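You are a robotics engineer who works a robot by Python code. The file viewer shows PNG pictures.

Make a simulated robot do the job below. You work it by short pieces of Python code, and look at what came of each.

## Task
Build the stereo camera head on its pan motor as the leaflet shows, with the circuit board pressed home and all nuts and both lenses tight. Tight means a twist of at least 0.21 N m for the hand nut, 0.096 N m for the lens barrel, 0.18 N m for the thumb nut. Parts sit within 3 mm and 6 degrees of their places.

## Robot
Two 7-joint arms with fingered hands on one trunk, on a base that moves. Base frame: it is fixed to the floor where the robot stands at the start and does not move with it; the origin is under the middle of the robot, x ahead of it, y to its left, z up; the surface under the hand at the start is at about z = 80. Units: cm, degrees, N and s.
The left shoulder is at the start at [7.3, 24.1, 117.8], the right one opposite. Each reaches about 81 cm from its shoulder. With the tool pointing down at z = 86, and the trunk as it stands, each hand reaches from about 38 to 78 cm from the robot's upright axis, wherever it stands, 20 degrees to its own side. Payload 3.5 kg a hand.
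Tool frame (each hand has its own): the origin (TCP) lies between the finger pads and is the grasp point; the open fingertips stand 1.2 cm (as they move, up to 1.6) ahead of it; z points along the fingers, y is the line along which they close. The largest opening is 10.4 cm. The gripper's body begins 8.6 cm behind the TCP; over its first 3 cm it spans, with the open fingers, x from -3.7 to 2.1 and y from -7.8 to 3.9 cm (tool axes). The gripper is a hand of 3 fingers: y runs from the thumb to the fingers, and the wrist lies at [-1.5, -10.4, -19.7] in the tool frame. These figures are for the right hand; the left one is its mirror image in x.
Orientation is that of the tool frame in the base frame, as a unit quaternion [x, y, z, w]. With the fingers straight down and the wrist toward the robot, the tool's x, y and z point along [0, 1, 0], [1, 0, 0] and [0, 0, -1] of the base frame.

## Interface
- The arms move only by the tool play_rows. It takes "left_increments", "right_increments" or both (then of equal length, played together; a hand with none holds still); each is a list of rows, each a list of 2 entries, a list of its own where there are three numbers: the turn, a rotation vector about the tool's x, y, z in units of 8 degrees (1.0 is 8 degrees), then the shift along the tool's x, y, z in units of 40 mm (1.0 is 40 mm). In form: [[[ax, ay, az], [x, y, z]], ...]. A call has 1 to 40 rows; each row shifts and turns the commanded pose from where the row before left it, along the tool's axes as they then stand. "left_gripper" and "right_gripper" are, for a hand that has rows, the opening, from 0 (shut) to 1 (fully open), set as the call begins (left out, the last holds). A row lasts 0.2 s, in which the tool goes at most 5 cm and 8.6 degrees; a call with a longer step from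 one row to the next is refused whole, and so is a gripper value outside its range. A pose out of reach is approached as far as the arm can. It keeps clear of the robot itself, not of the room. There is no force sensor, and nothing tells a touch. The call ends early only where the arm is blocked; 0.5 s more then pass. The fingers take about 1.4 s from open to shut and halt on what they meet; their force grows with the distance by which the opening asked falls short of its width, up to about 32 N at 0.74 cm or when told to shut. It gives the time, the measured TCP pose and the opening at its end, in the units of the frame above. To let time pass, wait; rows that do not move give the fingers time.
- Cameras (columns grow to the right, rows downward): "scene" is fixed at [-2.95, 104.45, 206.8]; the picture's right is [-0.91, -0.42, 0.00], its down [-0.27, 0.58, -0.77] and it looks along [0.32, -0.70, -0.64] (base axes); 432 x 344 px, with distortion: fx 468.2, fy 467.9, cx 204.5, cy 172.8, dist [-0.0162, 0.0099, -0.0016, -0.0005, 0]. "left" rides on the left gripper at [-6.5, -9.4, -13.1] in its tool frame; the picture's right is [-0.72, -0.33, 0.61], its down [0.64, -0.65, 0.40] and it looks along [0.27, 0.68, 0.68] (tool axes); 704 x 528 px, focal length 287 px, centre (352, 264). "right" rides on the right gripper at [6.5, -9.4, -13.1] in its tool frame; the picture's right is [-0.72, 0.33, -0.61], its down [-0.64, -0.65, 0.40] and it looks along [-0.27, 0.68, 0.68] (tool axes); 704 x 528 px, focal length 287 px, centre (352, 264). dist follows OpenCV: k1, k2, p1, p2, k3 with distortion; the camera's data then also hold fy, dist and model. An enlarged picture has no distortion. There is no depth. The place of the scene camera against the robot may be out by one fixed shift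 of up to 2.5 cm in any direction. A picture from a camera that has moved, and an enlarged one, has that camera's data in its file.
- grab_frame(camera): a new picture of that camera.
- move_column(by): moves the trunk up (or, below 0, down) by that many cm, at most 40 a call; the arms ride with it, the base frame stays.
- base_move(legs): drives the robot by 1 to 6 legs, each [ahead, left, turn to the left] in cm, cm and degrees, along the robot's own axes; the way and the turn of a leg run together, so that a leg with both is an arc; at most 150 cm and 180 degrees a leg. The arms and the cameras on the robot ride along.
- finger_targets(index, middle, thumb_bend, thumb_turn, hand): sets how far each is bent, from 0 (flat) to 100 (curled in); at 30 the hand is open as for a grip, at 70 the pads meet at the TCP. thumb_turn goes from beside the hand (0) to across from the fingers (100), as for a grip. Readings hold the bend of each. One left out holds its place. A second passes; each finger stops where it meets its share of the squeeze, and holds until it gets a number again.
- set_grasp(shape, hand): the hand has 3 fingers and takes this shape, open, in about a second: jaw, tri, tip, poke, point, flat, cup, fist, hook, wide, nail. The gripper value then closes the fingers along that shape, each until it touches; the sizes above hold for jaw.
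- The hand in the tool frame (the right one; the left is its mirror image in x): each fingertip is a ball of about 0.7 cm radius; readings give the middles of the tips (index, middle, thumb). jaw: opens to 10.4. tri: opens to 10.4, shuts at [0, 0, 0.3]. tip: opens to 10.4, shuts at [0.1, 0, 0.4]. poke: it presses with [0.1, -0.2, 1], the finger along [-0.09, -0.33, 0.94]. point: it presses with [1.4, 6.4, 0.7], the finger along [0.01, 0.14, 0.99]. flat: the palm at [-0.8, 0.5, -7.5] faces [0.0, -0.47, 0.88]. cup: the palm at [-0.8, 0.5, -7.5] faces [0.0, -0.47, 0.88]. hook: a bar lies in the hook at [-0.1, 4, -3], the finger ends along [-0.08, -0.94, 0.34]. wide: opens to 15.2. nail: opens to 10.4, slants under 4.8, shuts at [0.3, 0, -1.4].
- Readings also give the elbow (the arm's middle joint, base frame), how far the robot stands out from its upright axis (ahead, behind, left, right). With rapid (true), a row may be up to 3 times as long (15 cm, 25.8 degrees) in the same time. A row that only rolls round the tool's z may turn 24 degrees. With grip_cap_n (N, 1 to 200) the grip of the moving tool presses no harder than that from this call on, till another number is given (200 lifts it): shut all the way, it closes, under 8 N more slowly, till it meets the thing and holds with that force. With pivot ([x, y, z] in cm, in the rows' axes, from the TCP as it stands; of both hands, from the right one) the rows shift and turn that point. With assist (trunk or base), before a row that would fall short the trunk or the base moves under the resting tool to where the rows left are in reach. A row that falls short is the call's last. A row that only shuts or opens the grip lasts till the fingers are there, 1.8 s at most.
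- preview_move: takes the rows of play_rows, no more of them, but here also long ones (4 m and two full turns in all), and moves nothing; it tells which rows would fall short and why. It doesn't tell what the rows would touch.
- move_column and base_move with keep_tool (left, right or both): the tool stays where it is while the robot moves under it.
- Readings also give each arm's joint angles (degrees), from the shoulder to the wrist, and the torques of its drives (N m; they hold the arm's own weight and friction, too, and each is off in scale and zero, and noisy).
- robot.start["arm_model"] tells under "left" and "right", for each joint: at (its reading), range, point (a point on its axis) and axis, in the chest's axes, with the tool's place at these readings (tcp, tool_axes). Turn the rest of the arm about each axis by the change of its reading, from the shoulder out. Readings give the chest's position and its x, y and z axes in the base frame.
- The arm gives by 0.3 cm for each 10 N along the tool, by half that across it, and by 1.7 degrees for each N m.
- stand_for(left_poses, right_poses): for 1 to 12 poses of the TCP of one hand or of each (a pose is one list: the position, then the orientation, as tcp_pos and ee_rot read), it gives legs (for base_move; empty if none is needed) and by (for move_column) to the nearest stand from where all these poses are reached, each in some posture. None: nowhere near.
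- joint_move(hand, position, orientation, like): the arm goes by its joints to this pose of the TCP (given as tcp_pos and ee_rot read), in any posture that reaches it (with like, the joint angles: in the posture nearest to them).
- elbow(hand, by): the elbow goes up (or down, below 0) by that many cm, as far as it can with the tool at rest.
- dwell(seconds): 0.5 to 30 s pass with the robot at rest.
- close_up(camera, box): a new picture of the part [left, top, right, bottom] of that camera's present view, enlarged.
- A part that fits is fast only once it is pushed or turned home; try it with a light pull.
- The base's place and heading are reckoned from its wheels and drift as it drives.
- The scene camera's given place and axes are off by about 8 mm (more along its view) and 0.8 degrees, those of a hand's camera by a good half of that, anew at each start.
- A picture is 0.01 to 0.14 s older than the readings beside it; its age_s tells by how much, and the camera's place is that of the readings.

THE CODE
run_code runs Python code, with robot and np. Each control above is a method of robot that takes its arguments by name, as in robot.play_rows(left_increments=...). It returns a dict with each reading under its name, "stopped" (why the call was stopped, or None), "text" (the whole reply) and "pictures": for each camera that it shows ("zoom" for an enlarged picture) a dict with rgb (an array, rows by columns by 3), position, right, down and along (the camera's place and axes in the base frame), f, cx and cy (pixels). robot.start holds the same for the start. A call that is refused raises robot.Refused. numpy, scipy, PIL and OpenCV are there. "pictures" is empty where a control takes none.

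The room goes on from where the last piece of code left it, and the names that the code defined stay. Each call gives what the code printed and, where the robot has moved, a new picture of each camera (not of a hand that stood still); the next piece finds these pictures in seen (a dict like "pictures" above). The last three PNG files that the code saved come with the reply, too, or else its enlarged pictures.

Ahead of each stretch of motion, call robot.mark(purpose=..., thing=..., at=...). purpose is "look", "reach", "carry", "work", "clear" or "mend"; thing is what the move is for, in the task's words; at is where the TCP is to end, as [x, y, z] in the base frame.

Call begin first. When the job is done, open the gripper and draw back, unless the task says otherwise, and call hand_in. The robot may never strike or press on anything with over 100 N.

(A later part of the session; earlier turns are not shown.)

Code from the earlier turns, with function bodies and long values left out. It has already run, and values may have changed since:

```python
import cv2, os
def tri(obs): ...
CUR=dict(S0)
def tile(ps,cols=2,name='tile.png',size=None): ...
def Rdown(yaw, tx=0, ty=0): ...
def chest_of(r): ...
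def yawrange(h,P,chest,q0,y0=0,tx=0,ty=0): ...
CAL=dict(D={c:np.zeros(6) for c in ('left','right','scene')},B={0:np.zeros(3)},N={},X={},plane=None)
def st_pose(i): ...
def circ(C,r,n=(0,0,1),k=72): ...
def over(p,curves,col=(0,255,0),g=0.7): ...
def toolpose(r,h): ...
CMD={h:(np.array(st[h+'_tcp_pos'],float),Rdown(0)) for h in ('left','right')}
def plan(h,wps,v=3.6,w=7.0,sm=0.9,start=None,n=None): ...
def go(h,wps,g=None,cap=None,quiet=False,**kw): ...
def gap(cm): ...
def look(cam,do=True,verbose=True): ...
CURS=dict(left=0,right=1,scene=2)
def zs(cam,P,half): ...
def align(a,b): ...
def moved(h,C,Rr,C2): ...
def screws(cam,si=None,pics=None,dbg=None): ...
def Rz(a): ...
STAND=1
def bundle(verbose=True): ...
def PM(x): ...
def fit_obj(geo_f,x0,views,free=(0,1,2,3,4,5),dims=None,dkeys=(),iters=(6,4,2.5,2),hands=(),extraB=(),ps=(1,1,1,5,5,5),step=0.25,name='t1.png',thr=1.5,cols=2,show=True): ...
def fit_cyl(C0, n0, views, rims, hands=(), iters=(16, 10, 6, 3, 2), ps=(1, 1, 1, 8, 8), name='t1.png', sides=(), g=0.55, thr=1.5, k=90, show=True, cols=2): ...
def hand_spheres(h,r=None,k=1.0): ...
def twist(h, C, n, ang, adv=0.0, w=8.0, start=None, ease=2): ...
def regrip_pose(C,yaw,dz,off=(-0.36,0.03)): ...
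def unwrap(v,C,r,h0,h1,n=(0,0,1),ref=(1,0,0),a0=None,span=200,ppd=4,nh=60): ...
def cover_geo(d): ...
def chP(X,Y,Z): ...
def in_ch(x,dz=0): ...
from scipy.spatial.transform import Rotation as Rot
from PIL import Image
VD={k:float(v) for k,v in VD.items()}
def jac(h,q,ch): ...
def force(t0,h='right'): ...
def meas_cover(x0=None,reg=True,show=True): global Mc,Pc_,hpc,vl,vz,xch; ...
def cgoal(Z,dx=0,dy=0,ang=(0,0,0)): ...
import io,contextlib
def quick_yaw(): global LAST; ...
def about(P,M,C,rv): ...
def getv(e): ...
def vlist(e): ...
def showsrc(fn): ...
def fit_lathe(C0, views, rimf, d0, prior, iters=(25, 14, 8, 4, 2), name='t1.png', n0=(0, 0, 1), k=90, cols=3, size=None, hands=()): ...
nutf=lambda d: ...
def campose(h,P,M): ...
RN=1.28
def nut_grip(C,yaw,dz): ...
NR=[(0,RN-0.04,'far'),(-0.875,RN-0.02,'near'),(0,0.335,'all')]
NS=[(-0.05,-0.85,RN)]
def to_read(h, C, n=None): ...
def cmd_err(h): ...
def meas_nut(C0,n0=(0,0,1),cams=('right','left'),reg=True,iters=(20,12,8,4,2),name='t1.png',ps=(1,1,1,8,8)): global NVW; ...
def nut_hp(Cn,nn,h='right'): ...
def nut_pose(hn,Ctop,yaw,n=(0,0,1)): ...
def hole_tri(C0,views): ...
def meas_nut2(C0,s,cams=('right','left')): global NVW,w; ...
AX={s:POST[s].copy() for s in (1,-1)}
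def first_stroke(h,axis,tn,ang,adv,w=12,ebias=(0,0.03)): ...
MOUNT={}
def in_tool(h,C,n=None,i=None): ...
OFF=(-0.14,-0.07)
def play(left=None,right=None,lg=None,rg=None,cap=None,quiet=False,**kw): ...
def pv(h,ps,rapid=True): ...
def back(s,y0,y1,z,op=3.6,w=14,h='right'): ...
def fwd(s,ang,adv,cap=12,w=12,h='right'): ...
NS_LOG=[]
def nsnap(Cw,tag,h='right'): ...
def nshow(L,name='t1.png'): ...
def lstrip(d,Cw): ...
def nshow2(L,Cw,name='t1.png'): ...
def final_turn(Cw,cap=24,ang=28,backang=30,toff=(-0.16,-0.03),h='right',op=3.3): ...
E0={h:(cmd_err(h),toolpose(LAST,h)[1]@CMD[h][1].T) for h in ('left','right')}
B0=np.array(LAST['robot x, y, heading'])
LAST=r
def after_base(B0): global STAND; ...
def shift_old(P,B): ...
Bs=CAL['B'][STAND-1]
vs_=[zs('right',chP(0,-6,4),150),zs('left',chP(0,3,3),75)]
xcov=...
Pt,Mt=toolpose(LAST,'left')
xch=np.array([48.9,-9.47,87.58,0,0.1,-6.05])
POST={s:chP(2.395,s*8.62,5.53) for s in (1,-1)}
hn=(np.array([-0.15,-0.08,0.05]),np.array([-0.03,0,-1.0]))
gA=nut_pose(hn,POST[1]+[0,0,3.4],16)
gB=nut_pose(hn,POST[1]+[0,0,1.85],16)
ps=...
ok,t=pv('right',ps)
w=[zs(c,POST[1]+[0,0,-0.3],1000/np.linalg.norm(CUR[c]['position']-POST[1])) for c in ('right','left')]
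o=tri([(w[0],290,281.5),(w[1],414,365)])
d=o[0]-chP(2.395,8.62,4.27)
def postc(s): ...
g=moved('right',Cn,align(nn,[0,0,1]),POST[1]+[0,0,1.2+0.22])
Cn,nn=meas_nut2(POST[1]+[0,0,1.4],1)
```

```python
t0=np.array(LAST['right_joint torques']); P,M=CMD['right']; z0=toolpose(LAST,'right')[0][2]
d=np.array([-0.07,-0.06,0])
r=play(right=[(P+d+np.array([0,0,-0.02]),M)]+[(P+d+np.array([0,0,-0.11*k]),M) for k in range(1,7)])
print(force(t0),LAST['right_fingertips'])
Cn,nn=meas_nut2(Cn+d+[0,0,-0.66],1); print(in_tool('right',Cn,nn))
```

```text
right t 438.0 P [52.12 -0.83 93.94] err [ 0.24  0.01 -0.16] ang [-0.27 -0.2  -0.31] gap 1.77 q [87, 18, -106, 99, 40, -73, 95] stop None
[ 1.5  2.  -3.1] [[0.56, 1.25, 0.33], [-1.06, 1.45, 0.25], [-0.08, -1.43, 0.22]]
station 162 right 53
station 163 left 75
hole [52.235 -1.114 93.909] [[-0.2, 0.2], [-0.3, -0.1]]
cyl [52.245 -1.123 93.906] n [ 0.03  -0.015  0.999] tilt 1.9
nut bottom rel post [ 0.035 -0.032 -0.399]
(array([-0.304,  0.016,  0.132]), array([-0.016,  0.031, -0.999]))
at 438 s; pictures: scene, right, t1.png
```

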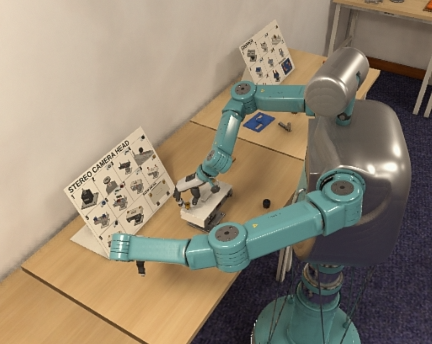

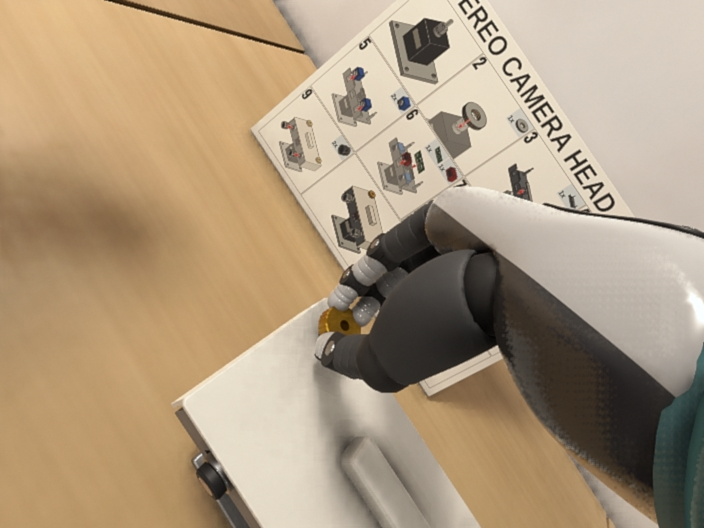

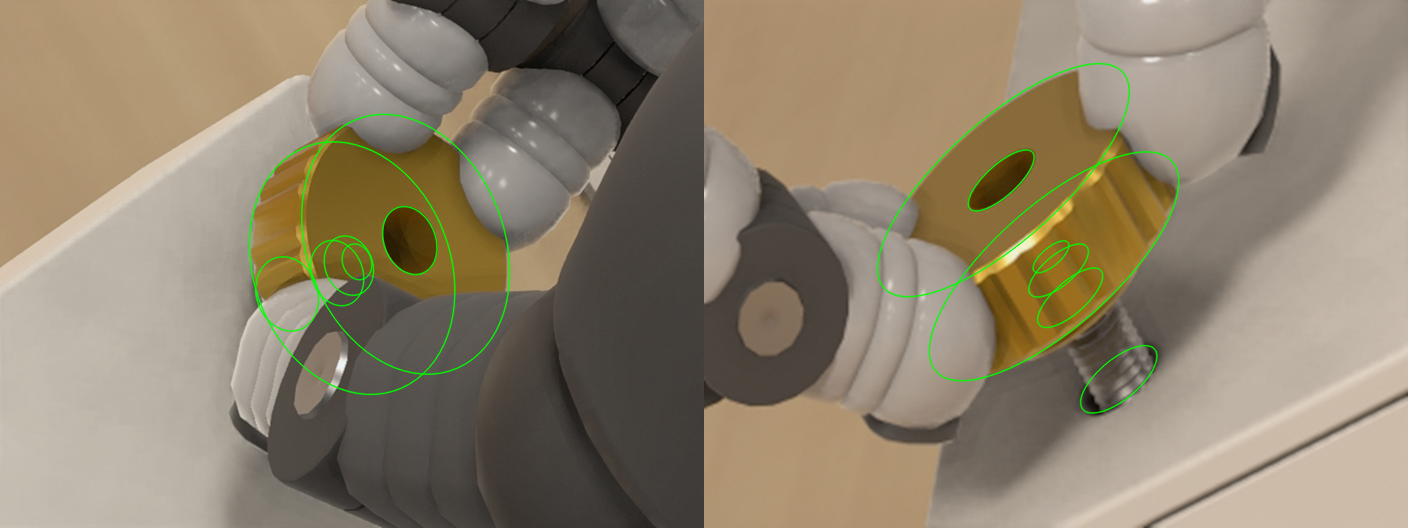

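```python
t0=np.array(LAST['right_joint torques']); P,M=CMD['right']
r=play(right=[(P+np.array([0,0,-0.125*k]),M) for k in range(1,6)])
print(force(t0),LAST['right_fingertips'])
Cn,nn=meas_nut2(Cn+[0,0,-0.45],1); tn=in_tool('right',Cn); print(tn)
```

```text
right t 439.4 P [52.09 -0.75 93.52] err [0.21 0.09 0.04] ang [-0.17 -0.27 -0.31] gap 1.64 q [86, 18, -106, 99, 39, -72, 95] stop None
[ 2.8  3.7 -5.2] [[0.67, 1.19, 0.35], [-1.06, 1.45, 0.25], [-0.01, -1.57, 0.27]]
station 164 right 53
station 165 left 75
hole [52.164 -1.119 93.452] [[-2.0, 1.4], [-2.6, -0.5]]
cyl [52.153 -1.119 93.44 ] n [-0.001 -0.002  1.   ] tilt 0.1
nut bottom rel post [-0.019 -0.044 -0.866]
[-0.293 -0.053  0.07 ]
at 439 s; pictures: scene, right, t1.png
```

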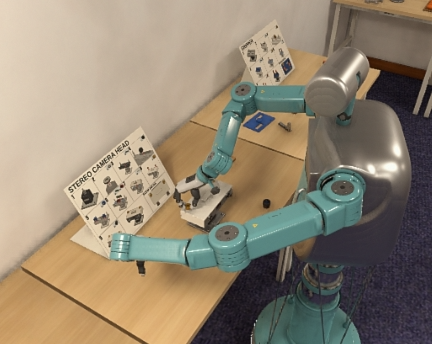

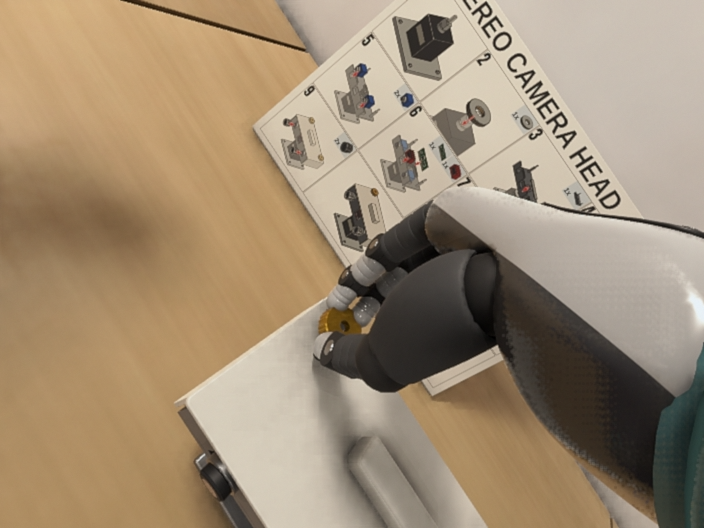

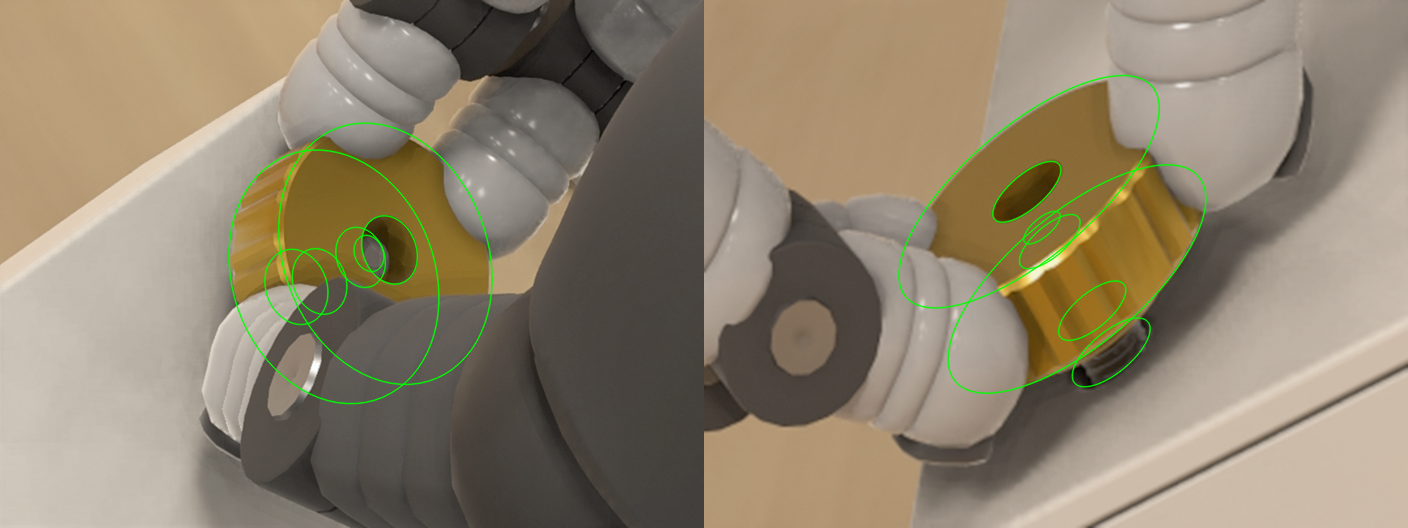

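```python
P,M=CMD['right']; CMD['right']=(P+np.array([0.19,0.02,0]),M)
AX[1]=np.array([52.16,-1.11,93.1])
print(yawrange('right',AX[1]+[0,0,0.2],chest_of(LAST),np.array(LAST['right_joint angles']),16))
ps=first_stroke('right',AX[1],np.array([-0.27,-0.05,0.05]),96,0.03,w=11)
ok,t=pv('right',ps); print(t)
robot.mark(purpose='work',thing='thumb nut',at=[float(v) for v in ps[-1][0]])
nsnap(Cn,'start')
if ok:
    r=play(right=ps,rapid=True); print(LAST['right_fingertips'])
    nsnap(Cn-[0,0,0.03],'+96'); nshow(NS_LOG[-2:])
```

```text
[(-94, array([  78.,  -22.,  -90.,   22.,   62., -111.,  152.])), (156, array([  78.,   -6.,  -76.,   20.,  103.,  -96., -116.]))]
every row is in reach
right fingertips at the last pose, as now bent (base frame): [[53.4, -2.1, 93.1], [51.6, -2.6, 93.1], [52.2, 0.5, 93.1]]
station 166 right 53
right t 441.9 P [52.34 -0.86 93.41] err [-0.09  0.22 -0.04] ang [ 0.07 -0.23 -0.48] gap 1.63 q [76, -15, -86, 40, 52, -114, 148] stop None
[[0.67, 1.19, 0.35], [-1.06, 1.45, 0.25], [-0.01, -1.57, 0.27]]
station 167 right 25
at 442 s; pictures: scene, right, t1.png
```

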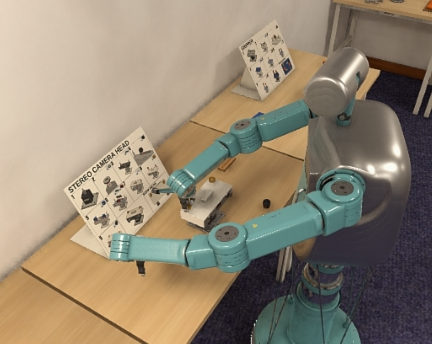

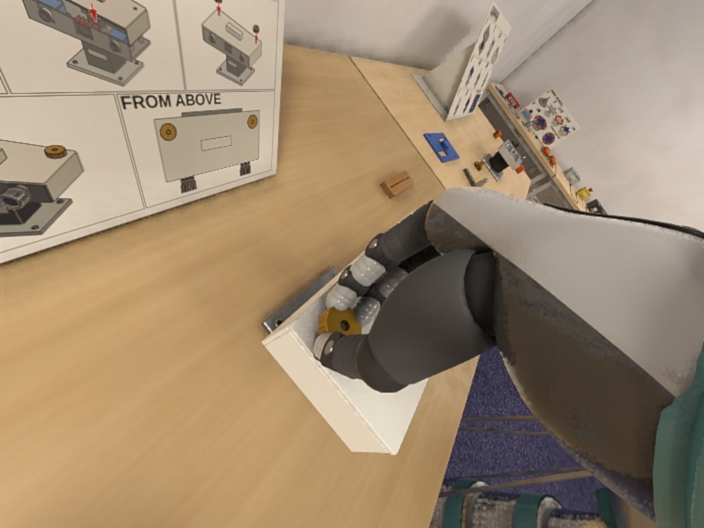

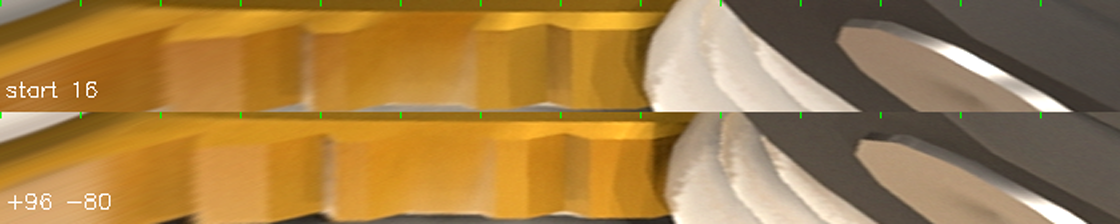

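```python
turned=96
back(1,-80,146,93.46)
Cw=np.r_[AX[1][:2],93.413]
d=nsnap(Cw,'open'); print(d['tool'],d['C'])
tile([d['v'],d['vl']],2,'t1.png')
```

```text
right t 447.3 P [52.05 -1.12 93.45] err [ 0.03  0.04 -0.01] ang [-0.16  0.05 -0.31] gap 3.5 q [80, 4, -91, 39, 120, -83, -102] stop None
station 168 right 0
[-0.073 -0.014  0.084] [52.186 -0.975 93.257]
at 447 s; pictures: scene, right, t1.png
```

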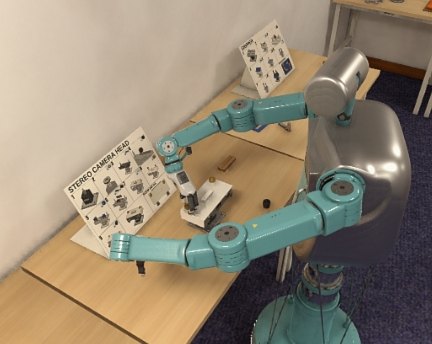

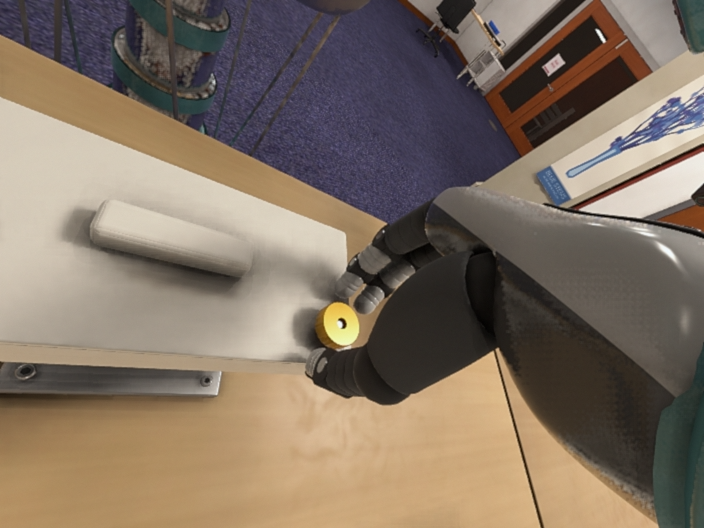

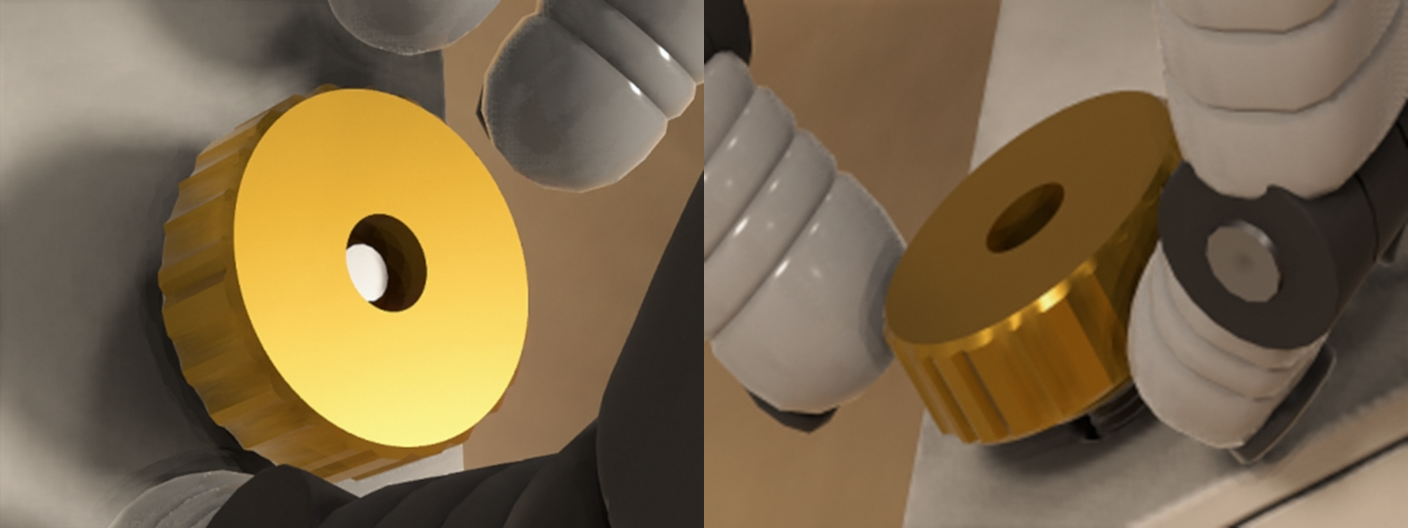

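```python
ztop=93.413
P,M=CMD['right']; play(right=[(P-np.array([0,0,0.07]),M)],quiet=True)
for k in range(3):
    fwd(1,224,0.09); turned+=224; ztop-=0.062
    back(1,-78,146,max(ztop-0.02,93.17))
Cn,nn=meas_nut2(np.r_[AX[1][:2],ztop],1); print(in_tool('right',Cn),ztop,turned)
```

```text
tips [[0.58, 1.64, 0.33], [-1.09, 1.33, 0.41], [0.02, -1.7, 0.28]]
right t 453.8 P [52.23 -0.97 93.36] err [-0.08  0.15  0.06] ang [-0.07 -0.47 -0.29] gap 1.63 q [76, -14, -87, 42, 53, -113, 148] stop None
  tips [[0.58, 1.64, 0.33], [-1.09, 1.33, 0.41], [-0.09, -1.6, 0.38]]
right t 459.7 P [52.12 -1.16 93.43] err [ 0.1 -0.   0.1] ang [ 0.15  0.21 -0.05] gap 3.36 q [81, 4, -92, 38, 120, -84, -102] stop None
  tips [[0.67, 1.45, 0.44], [-1.05, 1.43, 0.4], [0.0, -1.86, 0.27]]
right t 466.0 P [52.44 -1.19 93.4 ] err [ 0.13 -0.07  0.16] ang [-0.18 -0.48 -0.29] gap 1.55 q [77, -14, -89, 42, 55, -113, 148] stop None
  tips [[0.6, 1.38, 0.37], [-1.1, 1.34, 0.49], [-0.01, -1.93, 0.34]]
right t 472.0 P [52.14 -1.22 93.52] err [ 0.12 -0.06  0.25] ang [ 0.31 -0.09 -0.31] gap 3.47 q [81, 5, -92, 40, 121, -82, -102] stop None
  tips [[0.64, 1.41, 0.34], [-1.12, 1.37, 0.27], [0.0, -1.83, 0.3]]
right t 478.1 P [52.5  -1.15 93.45] err [ 0.19 -0.03  0.27] ang [-0.34 -0.04 -0.52] gap 1.75 q [77, -14, -90, 41, 57, -113, 148] stop None
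  tips [[0.6, 1.21, 0.46], [-1.12, 1.28, 0.42], [0.16, -1.9, 0.28]]
right t 483.8 P [52.1  -1.19 93.45] err [ 0.08 -0.03  0.24] ang [ 0.21 -0.15 -0.21] gap 3.56 q [81, 5, -91, 40, 120, -83, -101] stop None
station 169 right 0
station 170 left 75
hole [52.287 -1.175 93.273] [[-0.4, -1.3], [-1.2, 1.1]]
cyl [52.302 -1.18  93.231] n [0.008 0.002 1.   ] tilt 0.5
nut bottom rel post [ 0.119 -0.11  -1.075]
[-0.214 -0.059  0.226] 93.227 768
at 484 s; pictures: scene, t1.png
```

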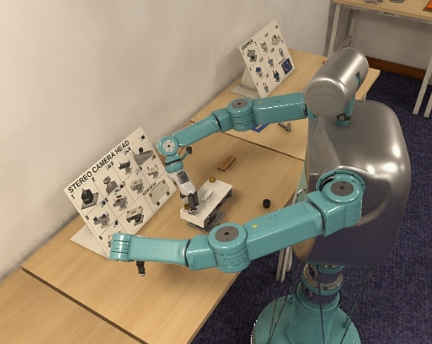

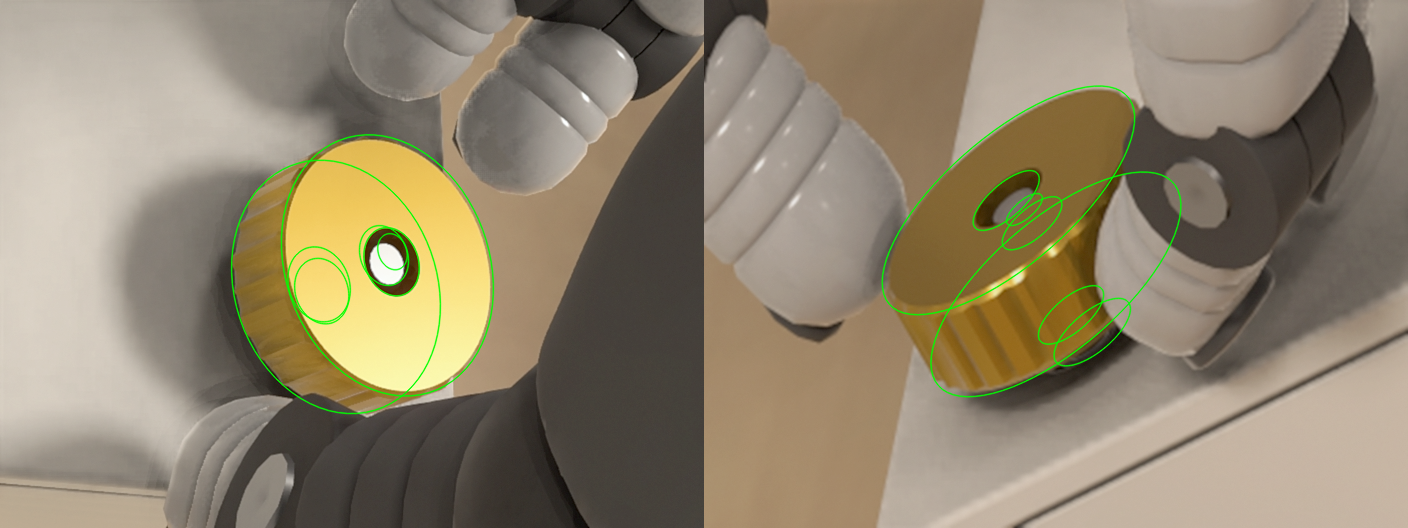

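```python
def soft_sync(h,e0=(0,0,-0.06),k=0.8):
    P,M=CMD[h]; e=cmd_err(h)-np.array(e0); CMD[h]=(P+k*e,M)
AX[1]=np.array([52.29,-1.17,93.1])
soft_sync('right',k=1.0)
for k in range(3):
    g=regrip_pose(np.r_[AX[1][:2]+np.array([0,0.03]),max(ztop+0.03,93.2)],146,0,OFF)
    if np.linalg.norm(g[0]-CMD['right'][0])>0.08: play(right=[g],quiet=True)
    fwd(1,224,0.06); turned+=224; ztop-=0.062
    if k<2:
        back(1,-78,146,max(ztop+0.03,93.2)); soft_sync('right')
    if k==1:
        d=nsnap(np.r_[AX[1][:2],ztop],'open'); print('tool',d['tool'],d['C'])
        if abs(d['tool'][0]+0.14)>0.2 or abs(d['tool'][1]+0.05)>0.25: print('check'); break
print(turned,ztop)
d=nsnap(np.r_[AX[1][:2],ztop],'end'); print(d['tool']); tile([d['v'],d['vl']],2,'t1.png')
```

```text
tips [[0.55, 1.43, 0.47], [-1.28, 1.51, 0.37], [0.09, -1.78, 0.29]]
right t 490.7 P [52.51 -1.21 93.15] err [ 0.07 -0.03 -0.05] ang [-0.28 -0.61 -0.98] gap 1.64 q [76, -14, -87, 41, 52, -114, 148] stop None
  tips [[0.61, 1.3, 0.36], [-1.11, 1.42, 0.44], [-0.02, -1.81, 0.38]]
right t 496.7 P [52.2  -1.33 93.3 ] err [ 0.05 -0.11  0.1 ] ang [-0.1  -0.05 -0.31] gap 3.52 q [81, 5, -92, 39, 120, -83, -102] stop None
  tips [[0.54, 1.56, 0.36], [-1.05, 1.5, 0.35], [-0.02, -2.29, 0.23]]
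right t 502.7 P [52.46 -1.26 93.15] err [ 0.02 -0.08  0.01] ang [-0.23 -0.02 -0.41] gap 1.76 q [76, -14, -88, 40, 53, -113, 147] stop None
  tips [[0.66, 1.14, 0.35], [-1.14, 1.45, 0.4], [-0.04, -1.98, 0.17]]
right t 508.0 P [52.08 -1.15 93.09] err [-0.07  0.07 -0.11] ang [ 0.    0.   -0.46] gap 3.54 q [80, 4, -92, 38, 120, -83, -102] stop None
station 171 right 0
tool [-0.222 -0.03   0.033] [52.245 -1.058 93.138]
  tips [[0.57, 1.7, 0.36], [-1.16, 1.58, 0.45], [0.04, -1.79, 0.28]]
right t 514.8 P [52.56 -1.26 93.07] err [ 0.12 -0.08 -0.07] ang [ 0.01 -0.11 -0.64] gap 1.81 q [76, -14, -88, 41, 55, -112, 148] stop None
  tips [[0.59, 1.53, 0.39], [-1.1, 1.51, 0.41], [-0.01, -1.77, 0.3]]
1440 93.04100000000001
station 172 right 24
[-0.173 -0.077  0.113]
at 515 s; pictures: scene, right, t1.png
```

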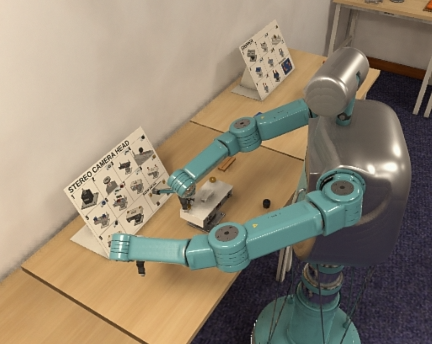

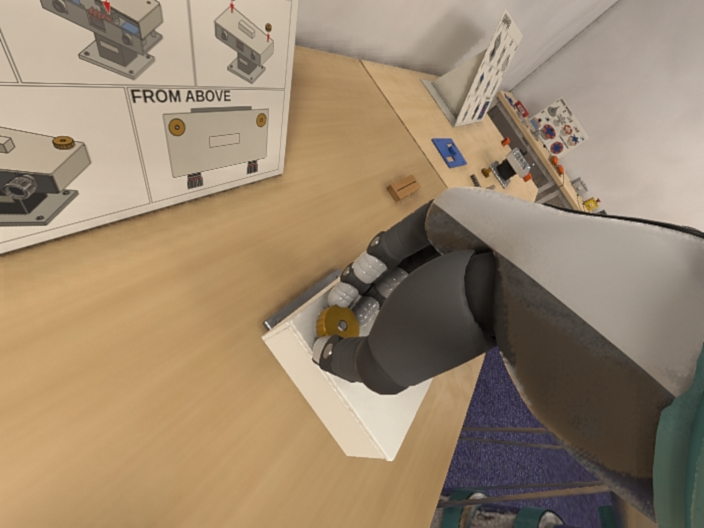

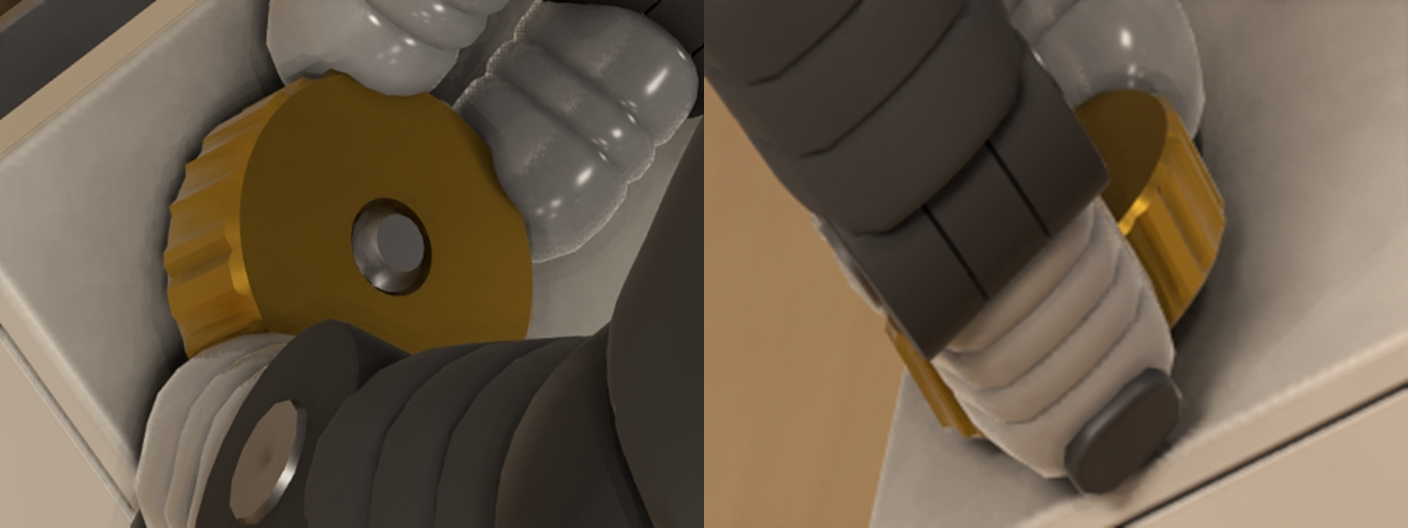

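```python
back(1,-78,115,93.2); soft_sync('right')
Cw=np.r_[AX[1][:2],93.03]
d=nsnap(Cw,'open'); print(d['tool'],d['C'])
P,M=CMD['right']; corr=M@np.array([d['tool'][0]+0.12,d['tool'][1]+0.03,0]); print(corr)
play(right=[(P+corr,M)],rg=0.0,cap=14,quiet=True); play(right=[CMD['right']],quiet=True); print(LAST['right_fingertips'])
nsnap(Cw,'grip')
P,M=CMD['right']; Cb=P+M@np.array([-0.12,-0.03,0])
play(right=twist('right',Cb,[0,0,-1],90,0.0,w=10),rapid=True); nsnap(Cw,'+90')
nshow(NS_LOG[-3:]); print([d['tool'] for d in NS_LOG[-2:]],LAST['right_fingertips'])
```

```text
right t 519.7 P [52.19 -1.27 93.28] err [ 0.06 -0.13  0.08] ang [ 0.11  0.02 -0.18] gap 3.75 q [82, 20, -97, 67, 118, -56, -66] stop None
station 173 right 20
[-0.164  0.016  0.151] [52.422 -1.121 93.03 ]
[0.02 0.06 0.  ]
[[0.59, 1.69, 0.23], [-1.08, 1.59, 0.3], [-0.02, -1.65, 0.35]]
station 174 right 21
right t 525.3 P [52.37 -1.02 93.15] err [ 0.07  0.02 -0.16] ang [ 0.04 -0.16 -0.25] gap 1.84 q [87, 20, -108, 99, 40, -64, 88] stop None
station 175 right 44
[array([-0.2  ,  0.192,  0.287]), array([-0.294, -0.103,  0.184])] [[0.6, 1.44, 0.31], [-1.05, 1.62, 0.42], [-0.13, -1.74, 0.3]]
at 525 s; pictures: scene, right, t1.png
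```

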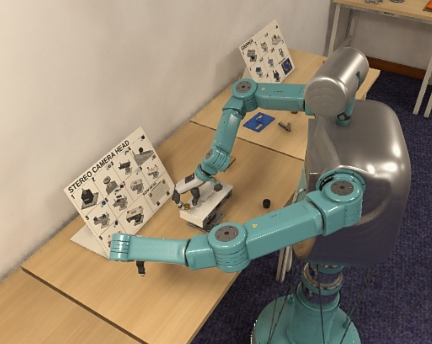

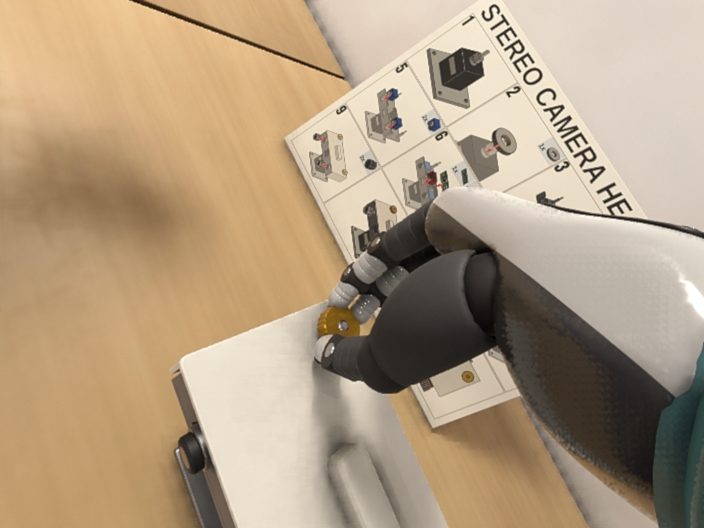

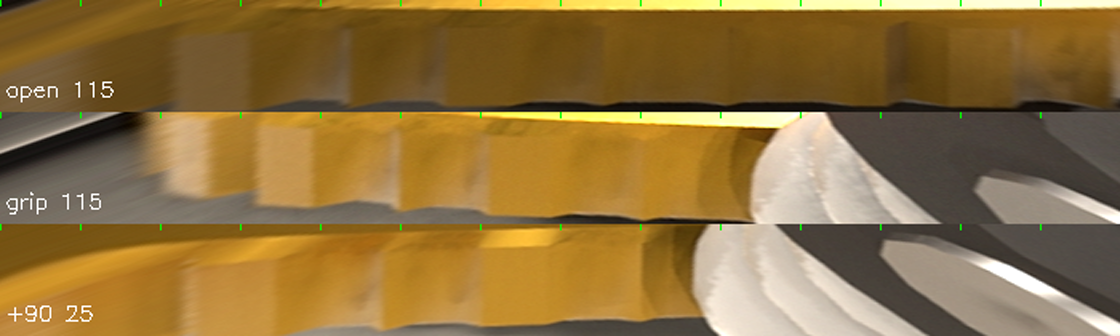

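```python
Cw=np.r_[52.33,-1.18,93.03]
a=nsnap(Cw,'before')
P,M=CMD['right']; Cb=P+M@np.array([-0.2,-0.03,0])
play(right=twist('right',Cb,[0,0,-1],30,0.0,w=7)); b=nsnap(Cw,'+30')
nshow2([a,b],Cw); print([d['tool'] for d in NS_LOG[-2:]],LAST['right_fingertips'])
```

```text
station 176 right 44
right t 527.0 P [52.5  -0.9  93.14] err [ 0.1   0.14 -0.17] ang [ 0.15 -0.33  0.06] gap 1.87 q [84, 12, -103, 92, 42, -86, 110] stop None
station 177 right 75
[array([-0.267, -0.007,  0.185]), array([-0.253, -0.234,  0.18 ])] [[0.6, 1.44, 0.31], [-1.05, 1.62, 0.42], [-0.19, -1.58, 0.26]]
at 527 s; pictures: scene, right, t1.png
```

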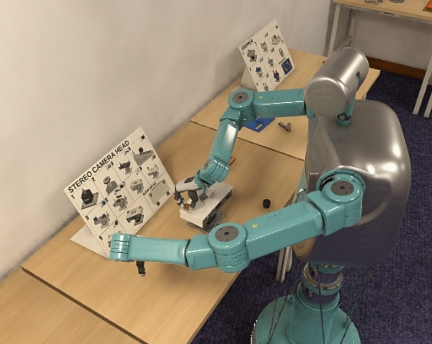

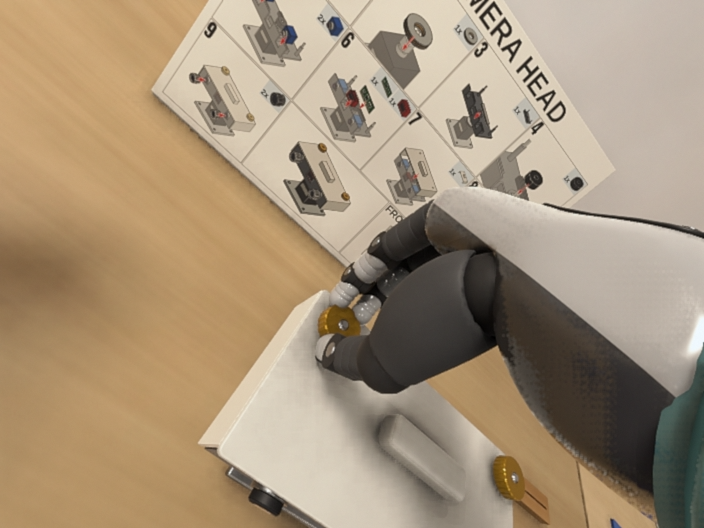

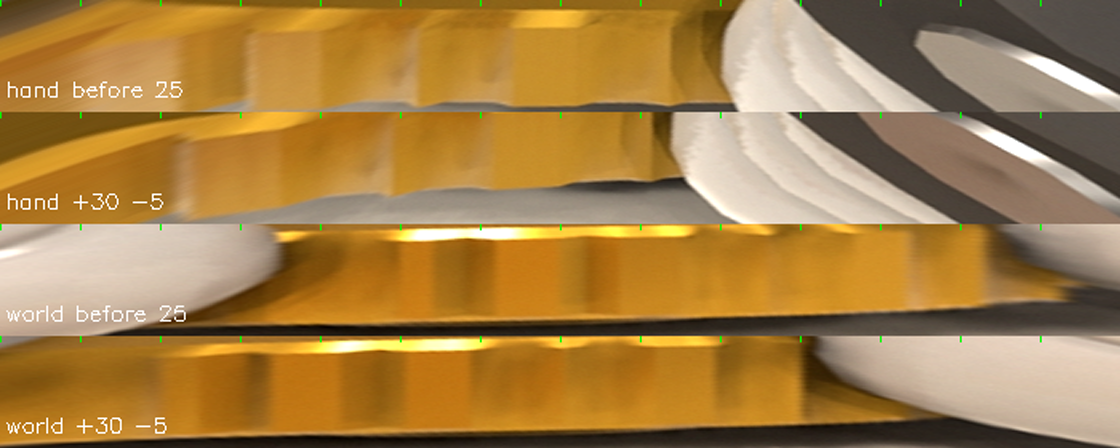

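```python
def from_tool(h,c):
    p1,R1=st_pose(CURS[h]); p0,R0=MOUNT[h]; return p1+R1@(R0.T@(np.array(c)-p0))
def nsnap(Cw,tag,h='right',t0=(-0.18,-0.05,0.13)):
    look(h,do=False); bundle(False)
    Pt,Mt=toolpose(LAST,h)
    C0=from_tool(h,t0); v=zs(h,C0-[0,0,0.4],42)
    with contextlib.redirect_stdout(io.StringIO()):
        C,_=fit_cyl(C0,(0,0,1),[v],NR,hand_spheres(h,k=1.0),sides=NS,iters=(30,20,12,6,3,2),ps=(1,1,0.002,0.002,0.002),show=False,thr=1.0)
    o=v['position']; C=o+(C-o)*(Cw[2]-o[2])/(C[2]-o[2])
    yw=np.degrees(np.arctan2(Mt[1,1],Mt[0,1]))
    I=unwrap(v,C,RN-0.03,0.12,-0.95,ref=Mt[:,1]*np.array([1,1,0]),a0=128,span=140,ppd=5,nh=70)
    d=dict(v=v,C=C,yaw=yw,I=I,tag=tag,vl=zs('left',np.array(Cw)-[0,0,0.4],12),r=LAST,tool=in_tool(h,C)); NS_LOG.append(d); return d
P,M=CMD['right']; Cb=P+M@np.array([-0.2,-0.03,0]); up=np.array([0,0,0.1])
ps=[(P,M),(P+up,M)]+twist('right',Cb,[0,0,1],35,0,w=8,start=(P+up,M),ease=1); ps[-1]=(ps[-1][0]-up,ps[-1][1])
play(right=ps,rg=gap(3.3)); look('left',do=False); screws('left')
a=nsnap(Cw,'open'); print(a['tool'],a['C'])
tile([over(a['v'],[circ(a['C'],RN),circ(a['C'],0.335)]),over(a['vl'],[circ(a['C'],RN),circ(a['C'],0.335)])],2,'t1.png')
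```

```text
right t 530.0 P [52.49 -1.03 93.2 ] err [ 0.21  0.01 -0.11] ang [-0.17 -0.3  -0.51] gap 3.31 q [88, 21, -109, 100, 41, -61, 83] stop None
station 178 left 75
station 179 right 36
[-0.181 -0.002  0.318] [52.573 -1.258 93.03 ]
at 530 s; pictures: scene, right, t1.png
```

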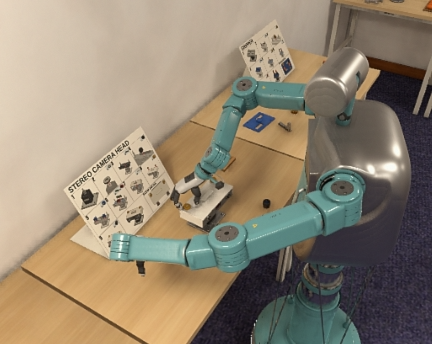

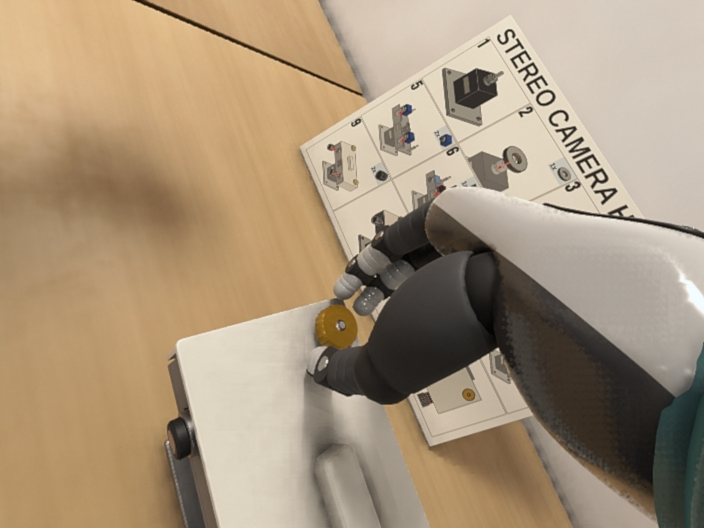

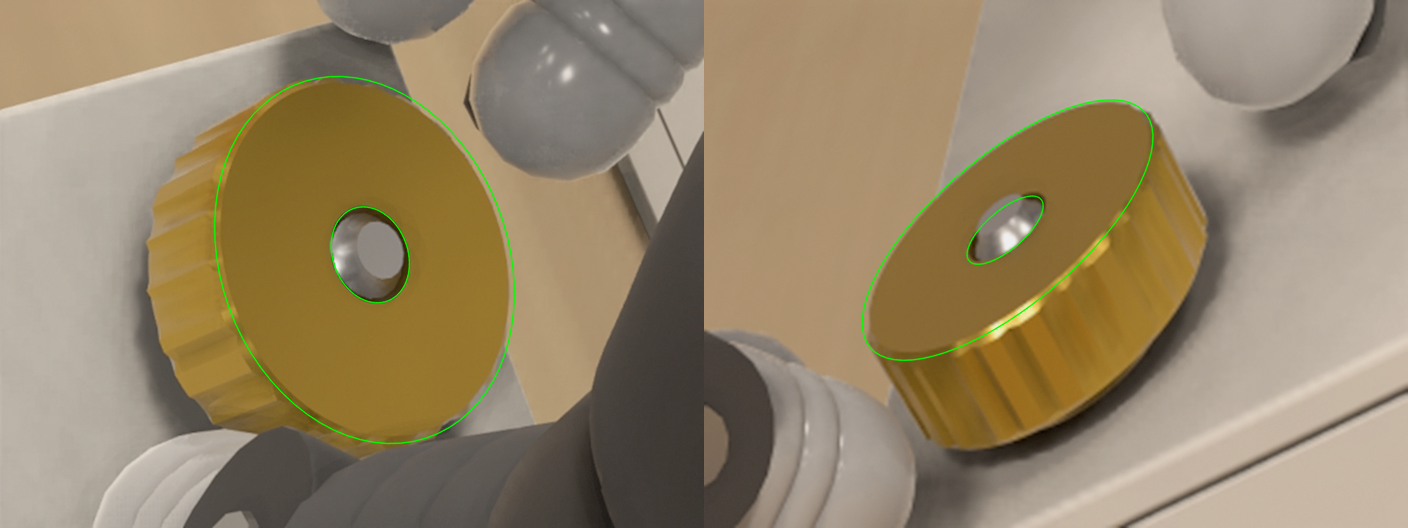

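```python
Cw=a['C'].copy()
P,M=CMD['right']; g=(P+M@np.array([-0.06,0.03,0.17]),M)
play(right=[g,g]); a=nsnap(Cw,'open',t0=(-0.12,-0.03,0.15)); print(a['tool'],a['C'])
play(right=[CMD['right']],rg=0.0,cap=22); print(LAST['right_fingertips']); b=nsnap(Cw,'grip',t0=a['tool'])
P,M=CMD['right']; Cb=P+M@np.array([a['tool'][0],a['tool'][1],0])
play(right=twist('right',Cb,[0,0,-1],32,0.0,w=6)); print(LAST['right_fingertips']); c=nsnap(Cw,'+32',t0=a['tool'])
print([d['tool'] for d in (a,b,c)],[d['C'] for d in (a,b,c)])
def nshow2(L,Cw=None,name='t1.png'):
    rows=[]
    for key in ('I','L'):
        for d in L:
            G=(d['I'] if key=='I' else lstrip(d,d['C'])).astype(float); G=G/np.percentile(G[...,0],95)*230; J=np.clip(G,0,255).astype(np.uint8).copy()
            for x in range(0,J.shape[1],50): J[:4,x]=(0,255,0)
            cv2.putText(J,'%s %s %.0f'%('hand' if key=='I' else 'world',d['tag'],d['yaw']),(3,60),0,0.45,(255,255,255),1); rows.append(J)
    A=np.vstack(rows); A=cv2.resize(A,None,fx=1.6,fy=1.6,interpolation=cv2.INTER_CUBIC); Image.fromarray(A).save(name)
nshow2([a,b,c])
```

```text
right t 530.6 P [52.39 -1.12 93.11] err [ 0.05 -0.04 -0.03] ang [-0.37 -0.18 -0.51] gap 3.31 q [88, 21, -109, 99, 40, -61, 83] stop None
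station 180 right 36
[-0.184 -0.008  0.05 ] [52.557 -1.256 93.03 ]
right t 532.5 P [52.4  -1.14 93.1 ] err [ 0.06 -0.06 -0.04] ang [-0.27 -0.24 -0.41] gap 1.77 q [88, 21, -109, 99, 40, -60, 83] stop None
[[0.63, 1.61, 0.41], [-1.07, 1.33, 0.39], [0.01, -1.69, 0.27]]
station 181 right 39
right t 534.5 P [52.44 -0.99 92.98] err [ 0.    0.07 -0.16] ang [-0.08  0.08 -0.11] gap 1.65 q [84, 12, -104, 93, 42, -84, 108] stop None
[[0.67, 1.36, 0.31], [-1.15, 1.54, 0.43], [-0.28, -1.7, 0.17]]
station 182 right 70
[array([-0.184, -0.008,  0.05 ]), array([-0.155, -0.007,  0.042]), array([-0.192,  0.023,  0.019])] [array([52.557, -1.256, 93.03 ]), array([52.556, -1.254, 93.03 ]), array([52.587, -1.267, 93.03 ])]
at 535 s; pictures: scene, right, t1.png
```

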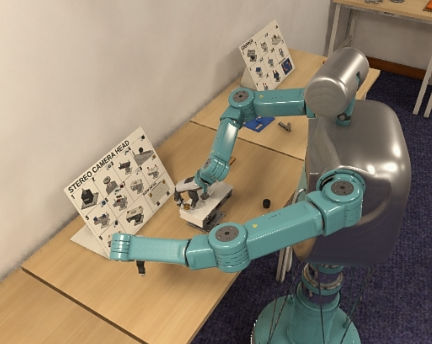

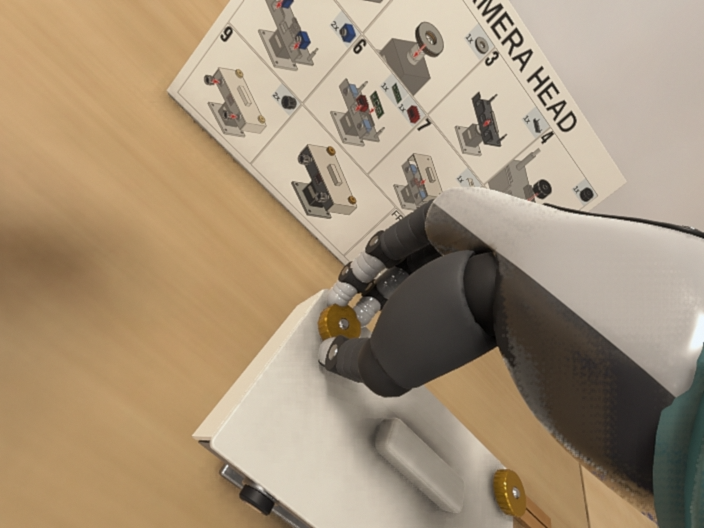

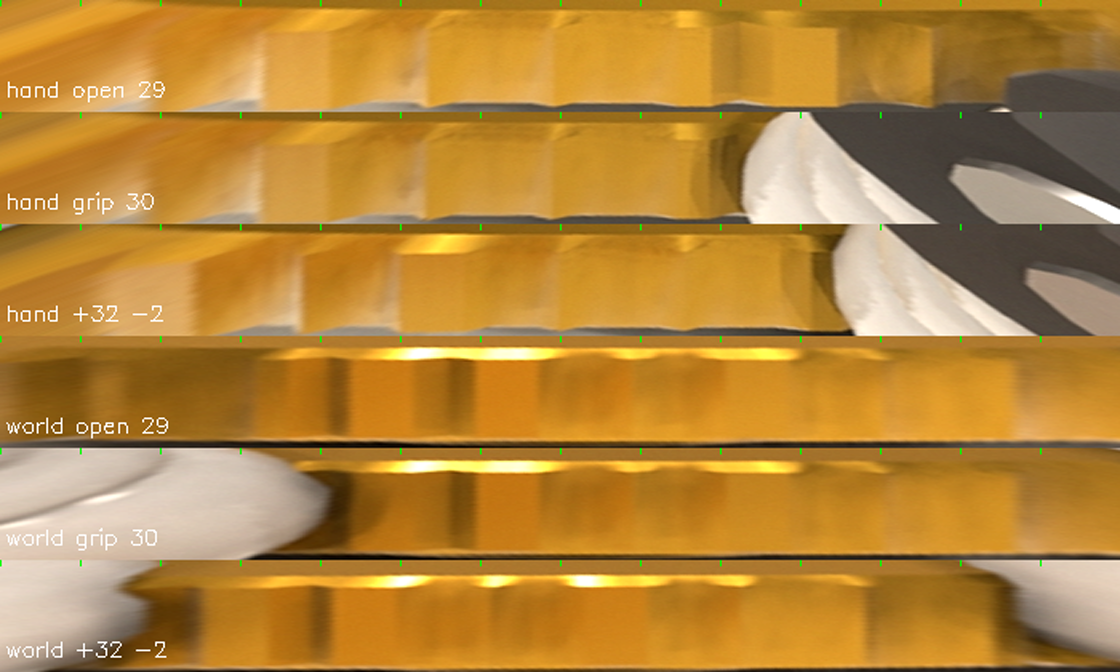

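```python
def final_turn(Cw,cap=24,ang=28,backang=30,toff=(-0.15,-0.02),h='right',op=3.3):
    P,M=CMD[h]; Cb=P+M@np.array([toff[0],toff[1],0]); up=np.array([0,0,0.1])
    ps=[(P,M),(P+up,M)]+twist(h,Cb,[0,0,1],backang,0,w=8,start=(P+up,M),ease=1); ps[-1]=(ps[-1][0]-up,ps[-1][1])
    play(**{h:ps,h[0]+'g':gap(op)}); a=nsnap(Cw,'open',h,t0=(toff[0],toff[1],0.05))
    play(**{h:[CMD[h]],h[0]+'g':0.0},cap=cap); print(LAST[h+'_fingertips']); b=nsnap(Cw,'grip',h,t0=a['tool'])
    P,M=CMD[h]; Cb=P+M@np.array([toff[0],toff[1],0])
    play(**{h:twist(h,Cb,[0,0,-1],ang,0.0,w=6)}); print(LAST[h+'_fingertips']); c=nsnap(Cw,'+%d'%ang,h,t0=a['tool'])
    print([d['tool'] for d in (a,b,c)],c['C']); nshow2([a,b,c])
final_turn(Cw,toff=(-0.17,-0.01))
```

```text
right t 537.2 P [52.47 -0.88 93.16] err [0.12 0.2  0.02] ang [-0.06 -0.1  -0.26] gap 3.31 q [87, 21, -108, 99, 40, -62, 84] stop None
station 183 right 42
right t 538.3 P [52.39 -0.93 93.06] err [ 0.04  0.15 -0.08] ang [-0.06 -0.1  -0.26] gap 1.74 q [87, 21, -108, 99, 40, -62, 84] stop None
[[0.62, 1.33, 0.37], [-1.1, 1.57, 0.38], [0.09, -1.72, 0.35]]
station 184 right 43
right t 540.1 P [52.46 -0.68 93.04] err [ 0.03  0.38 -0.1 ] ang [ 0.32 -0.32  0.16] gap 1.38 q [84, 13, -104, 94, 41, -83, 106] stop None
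[[0.59, 1.07, 0.41], [-1.22, 1.59, 0.43], [-0.38, -1.69, 0.16]]
station 185 right 67
[array([-0.202, -0.07 ,  0.086]), array([-0.282, -0.103,  0.061]), array([-0.303,  0.101,  0.057])] [52.712 -1.064 93.03 ]
at 540 s; pictures: scene, right, t1.png
```

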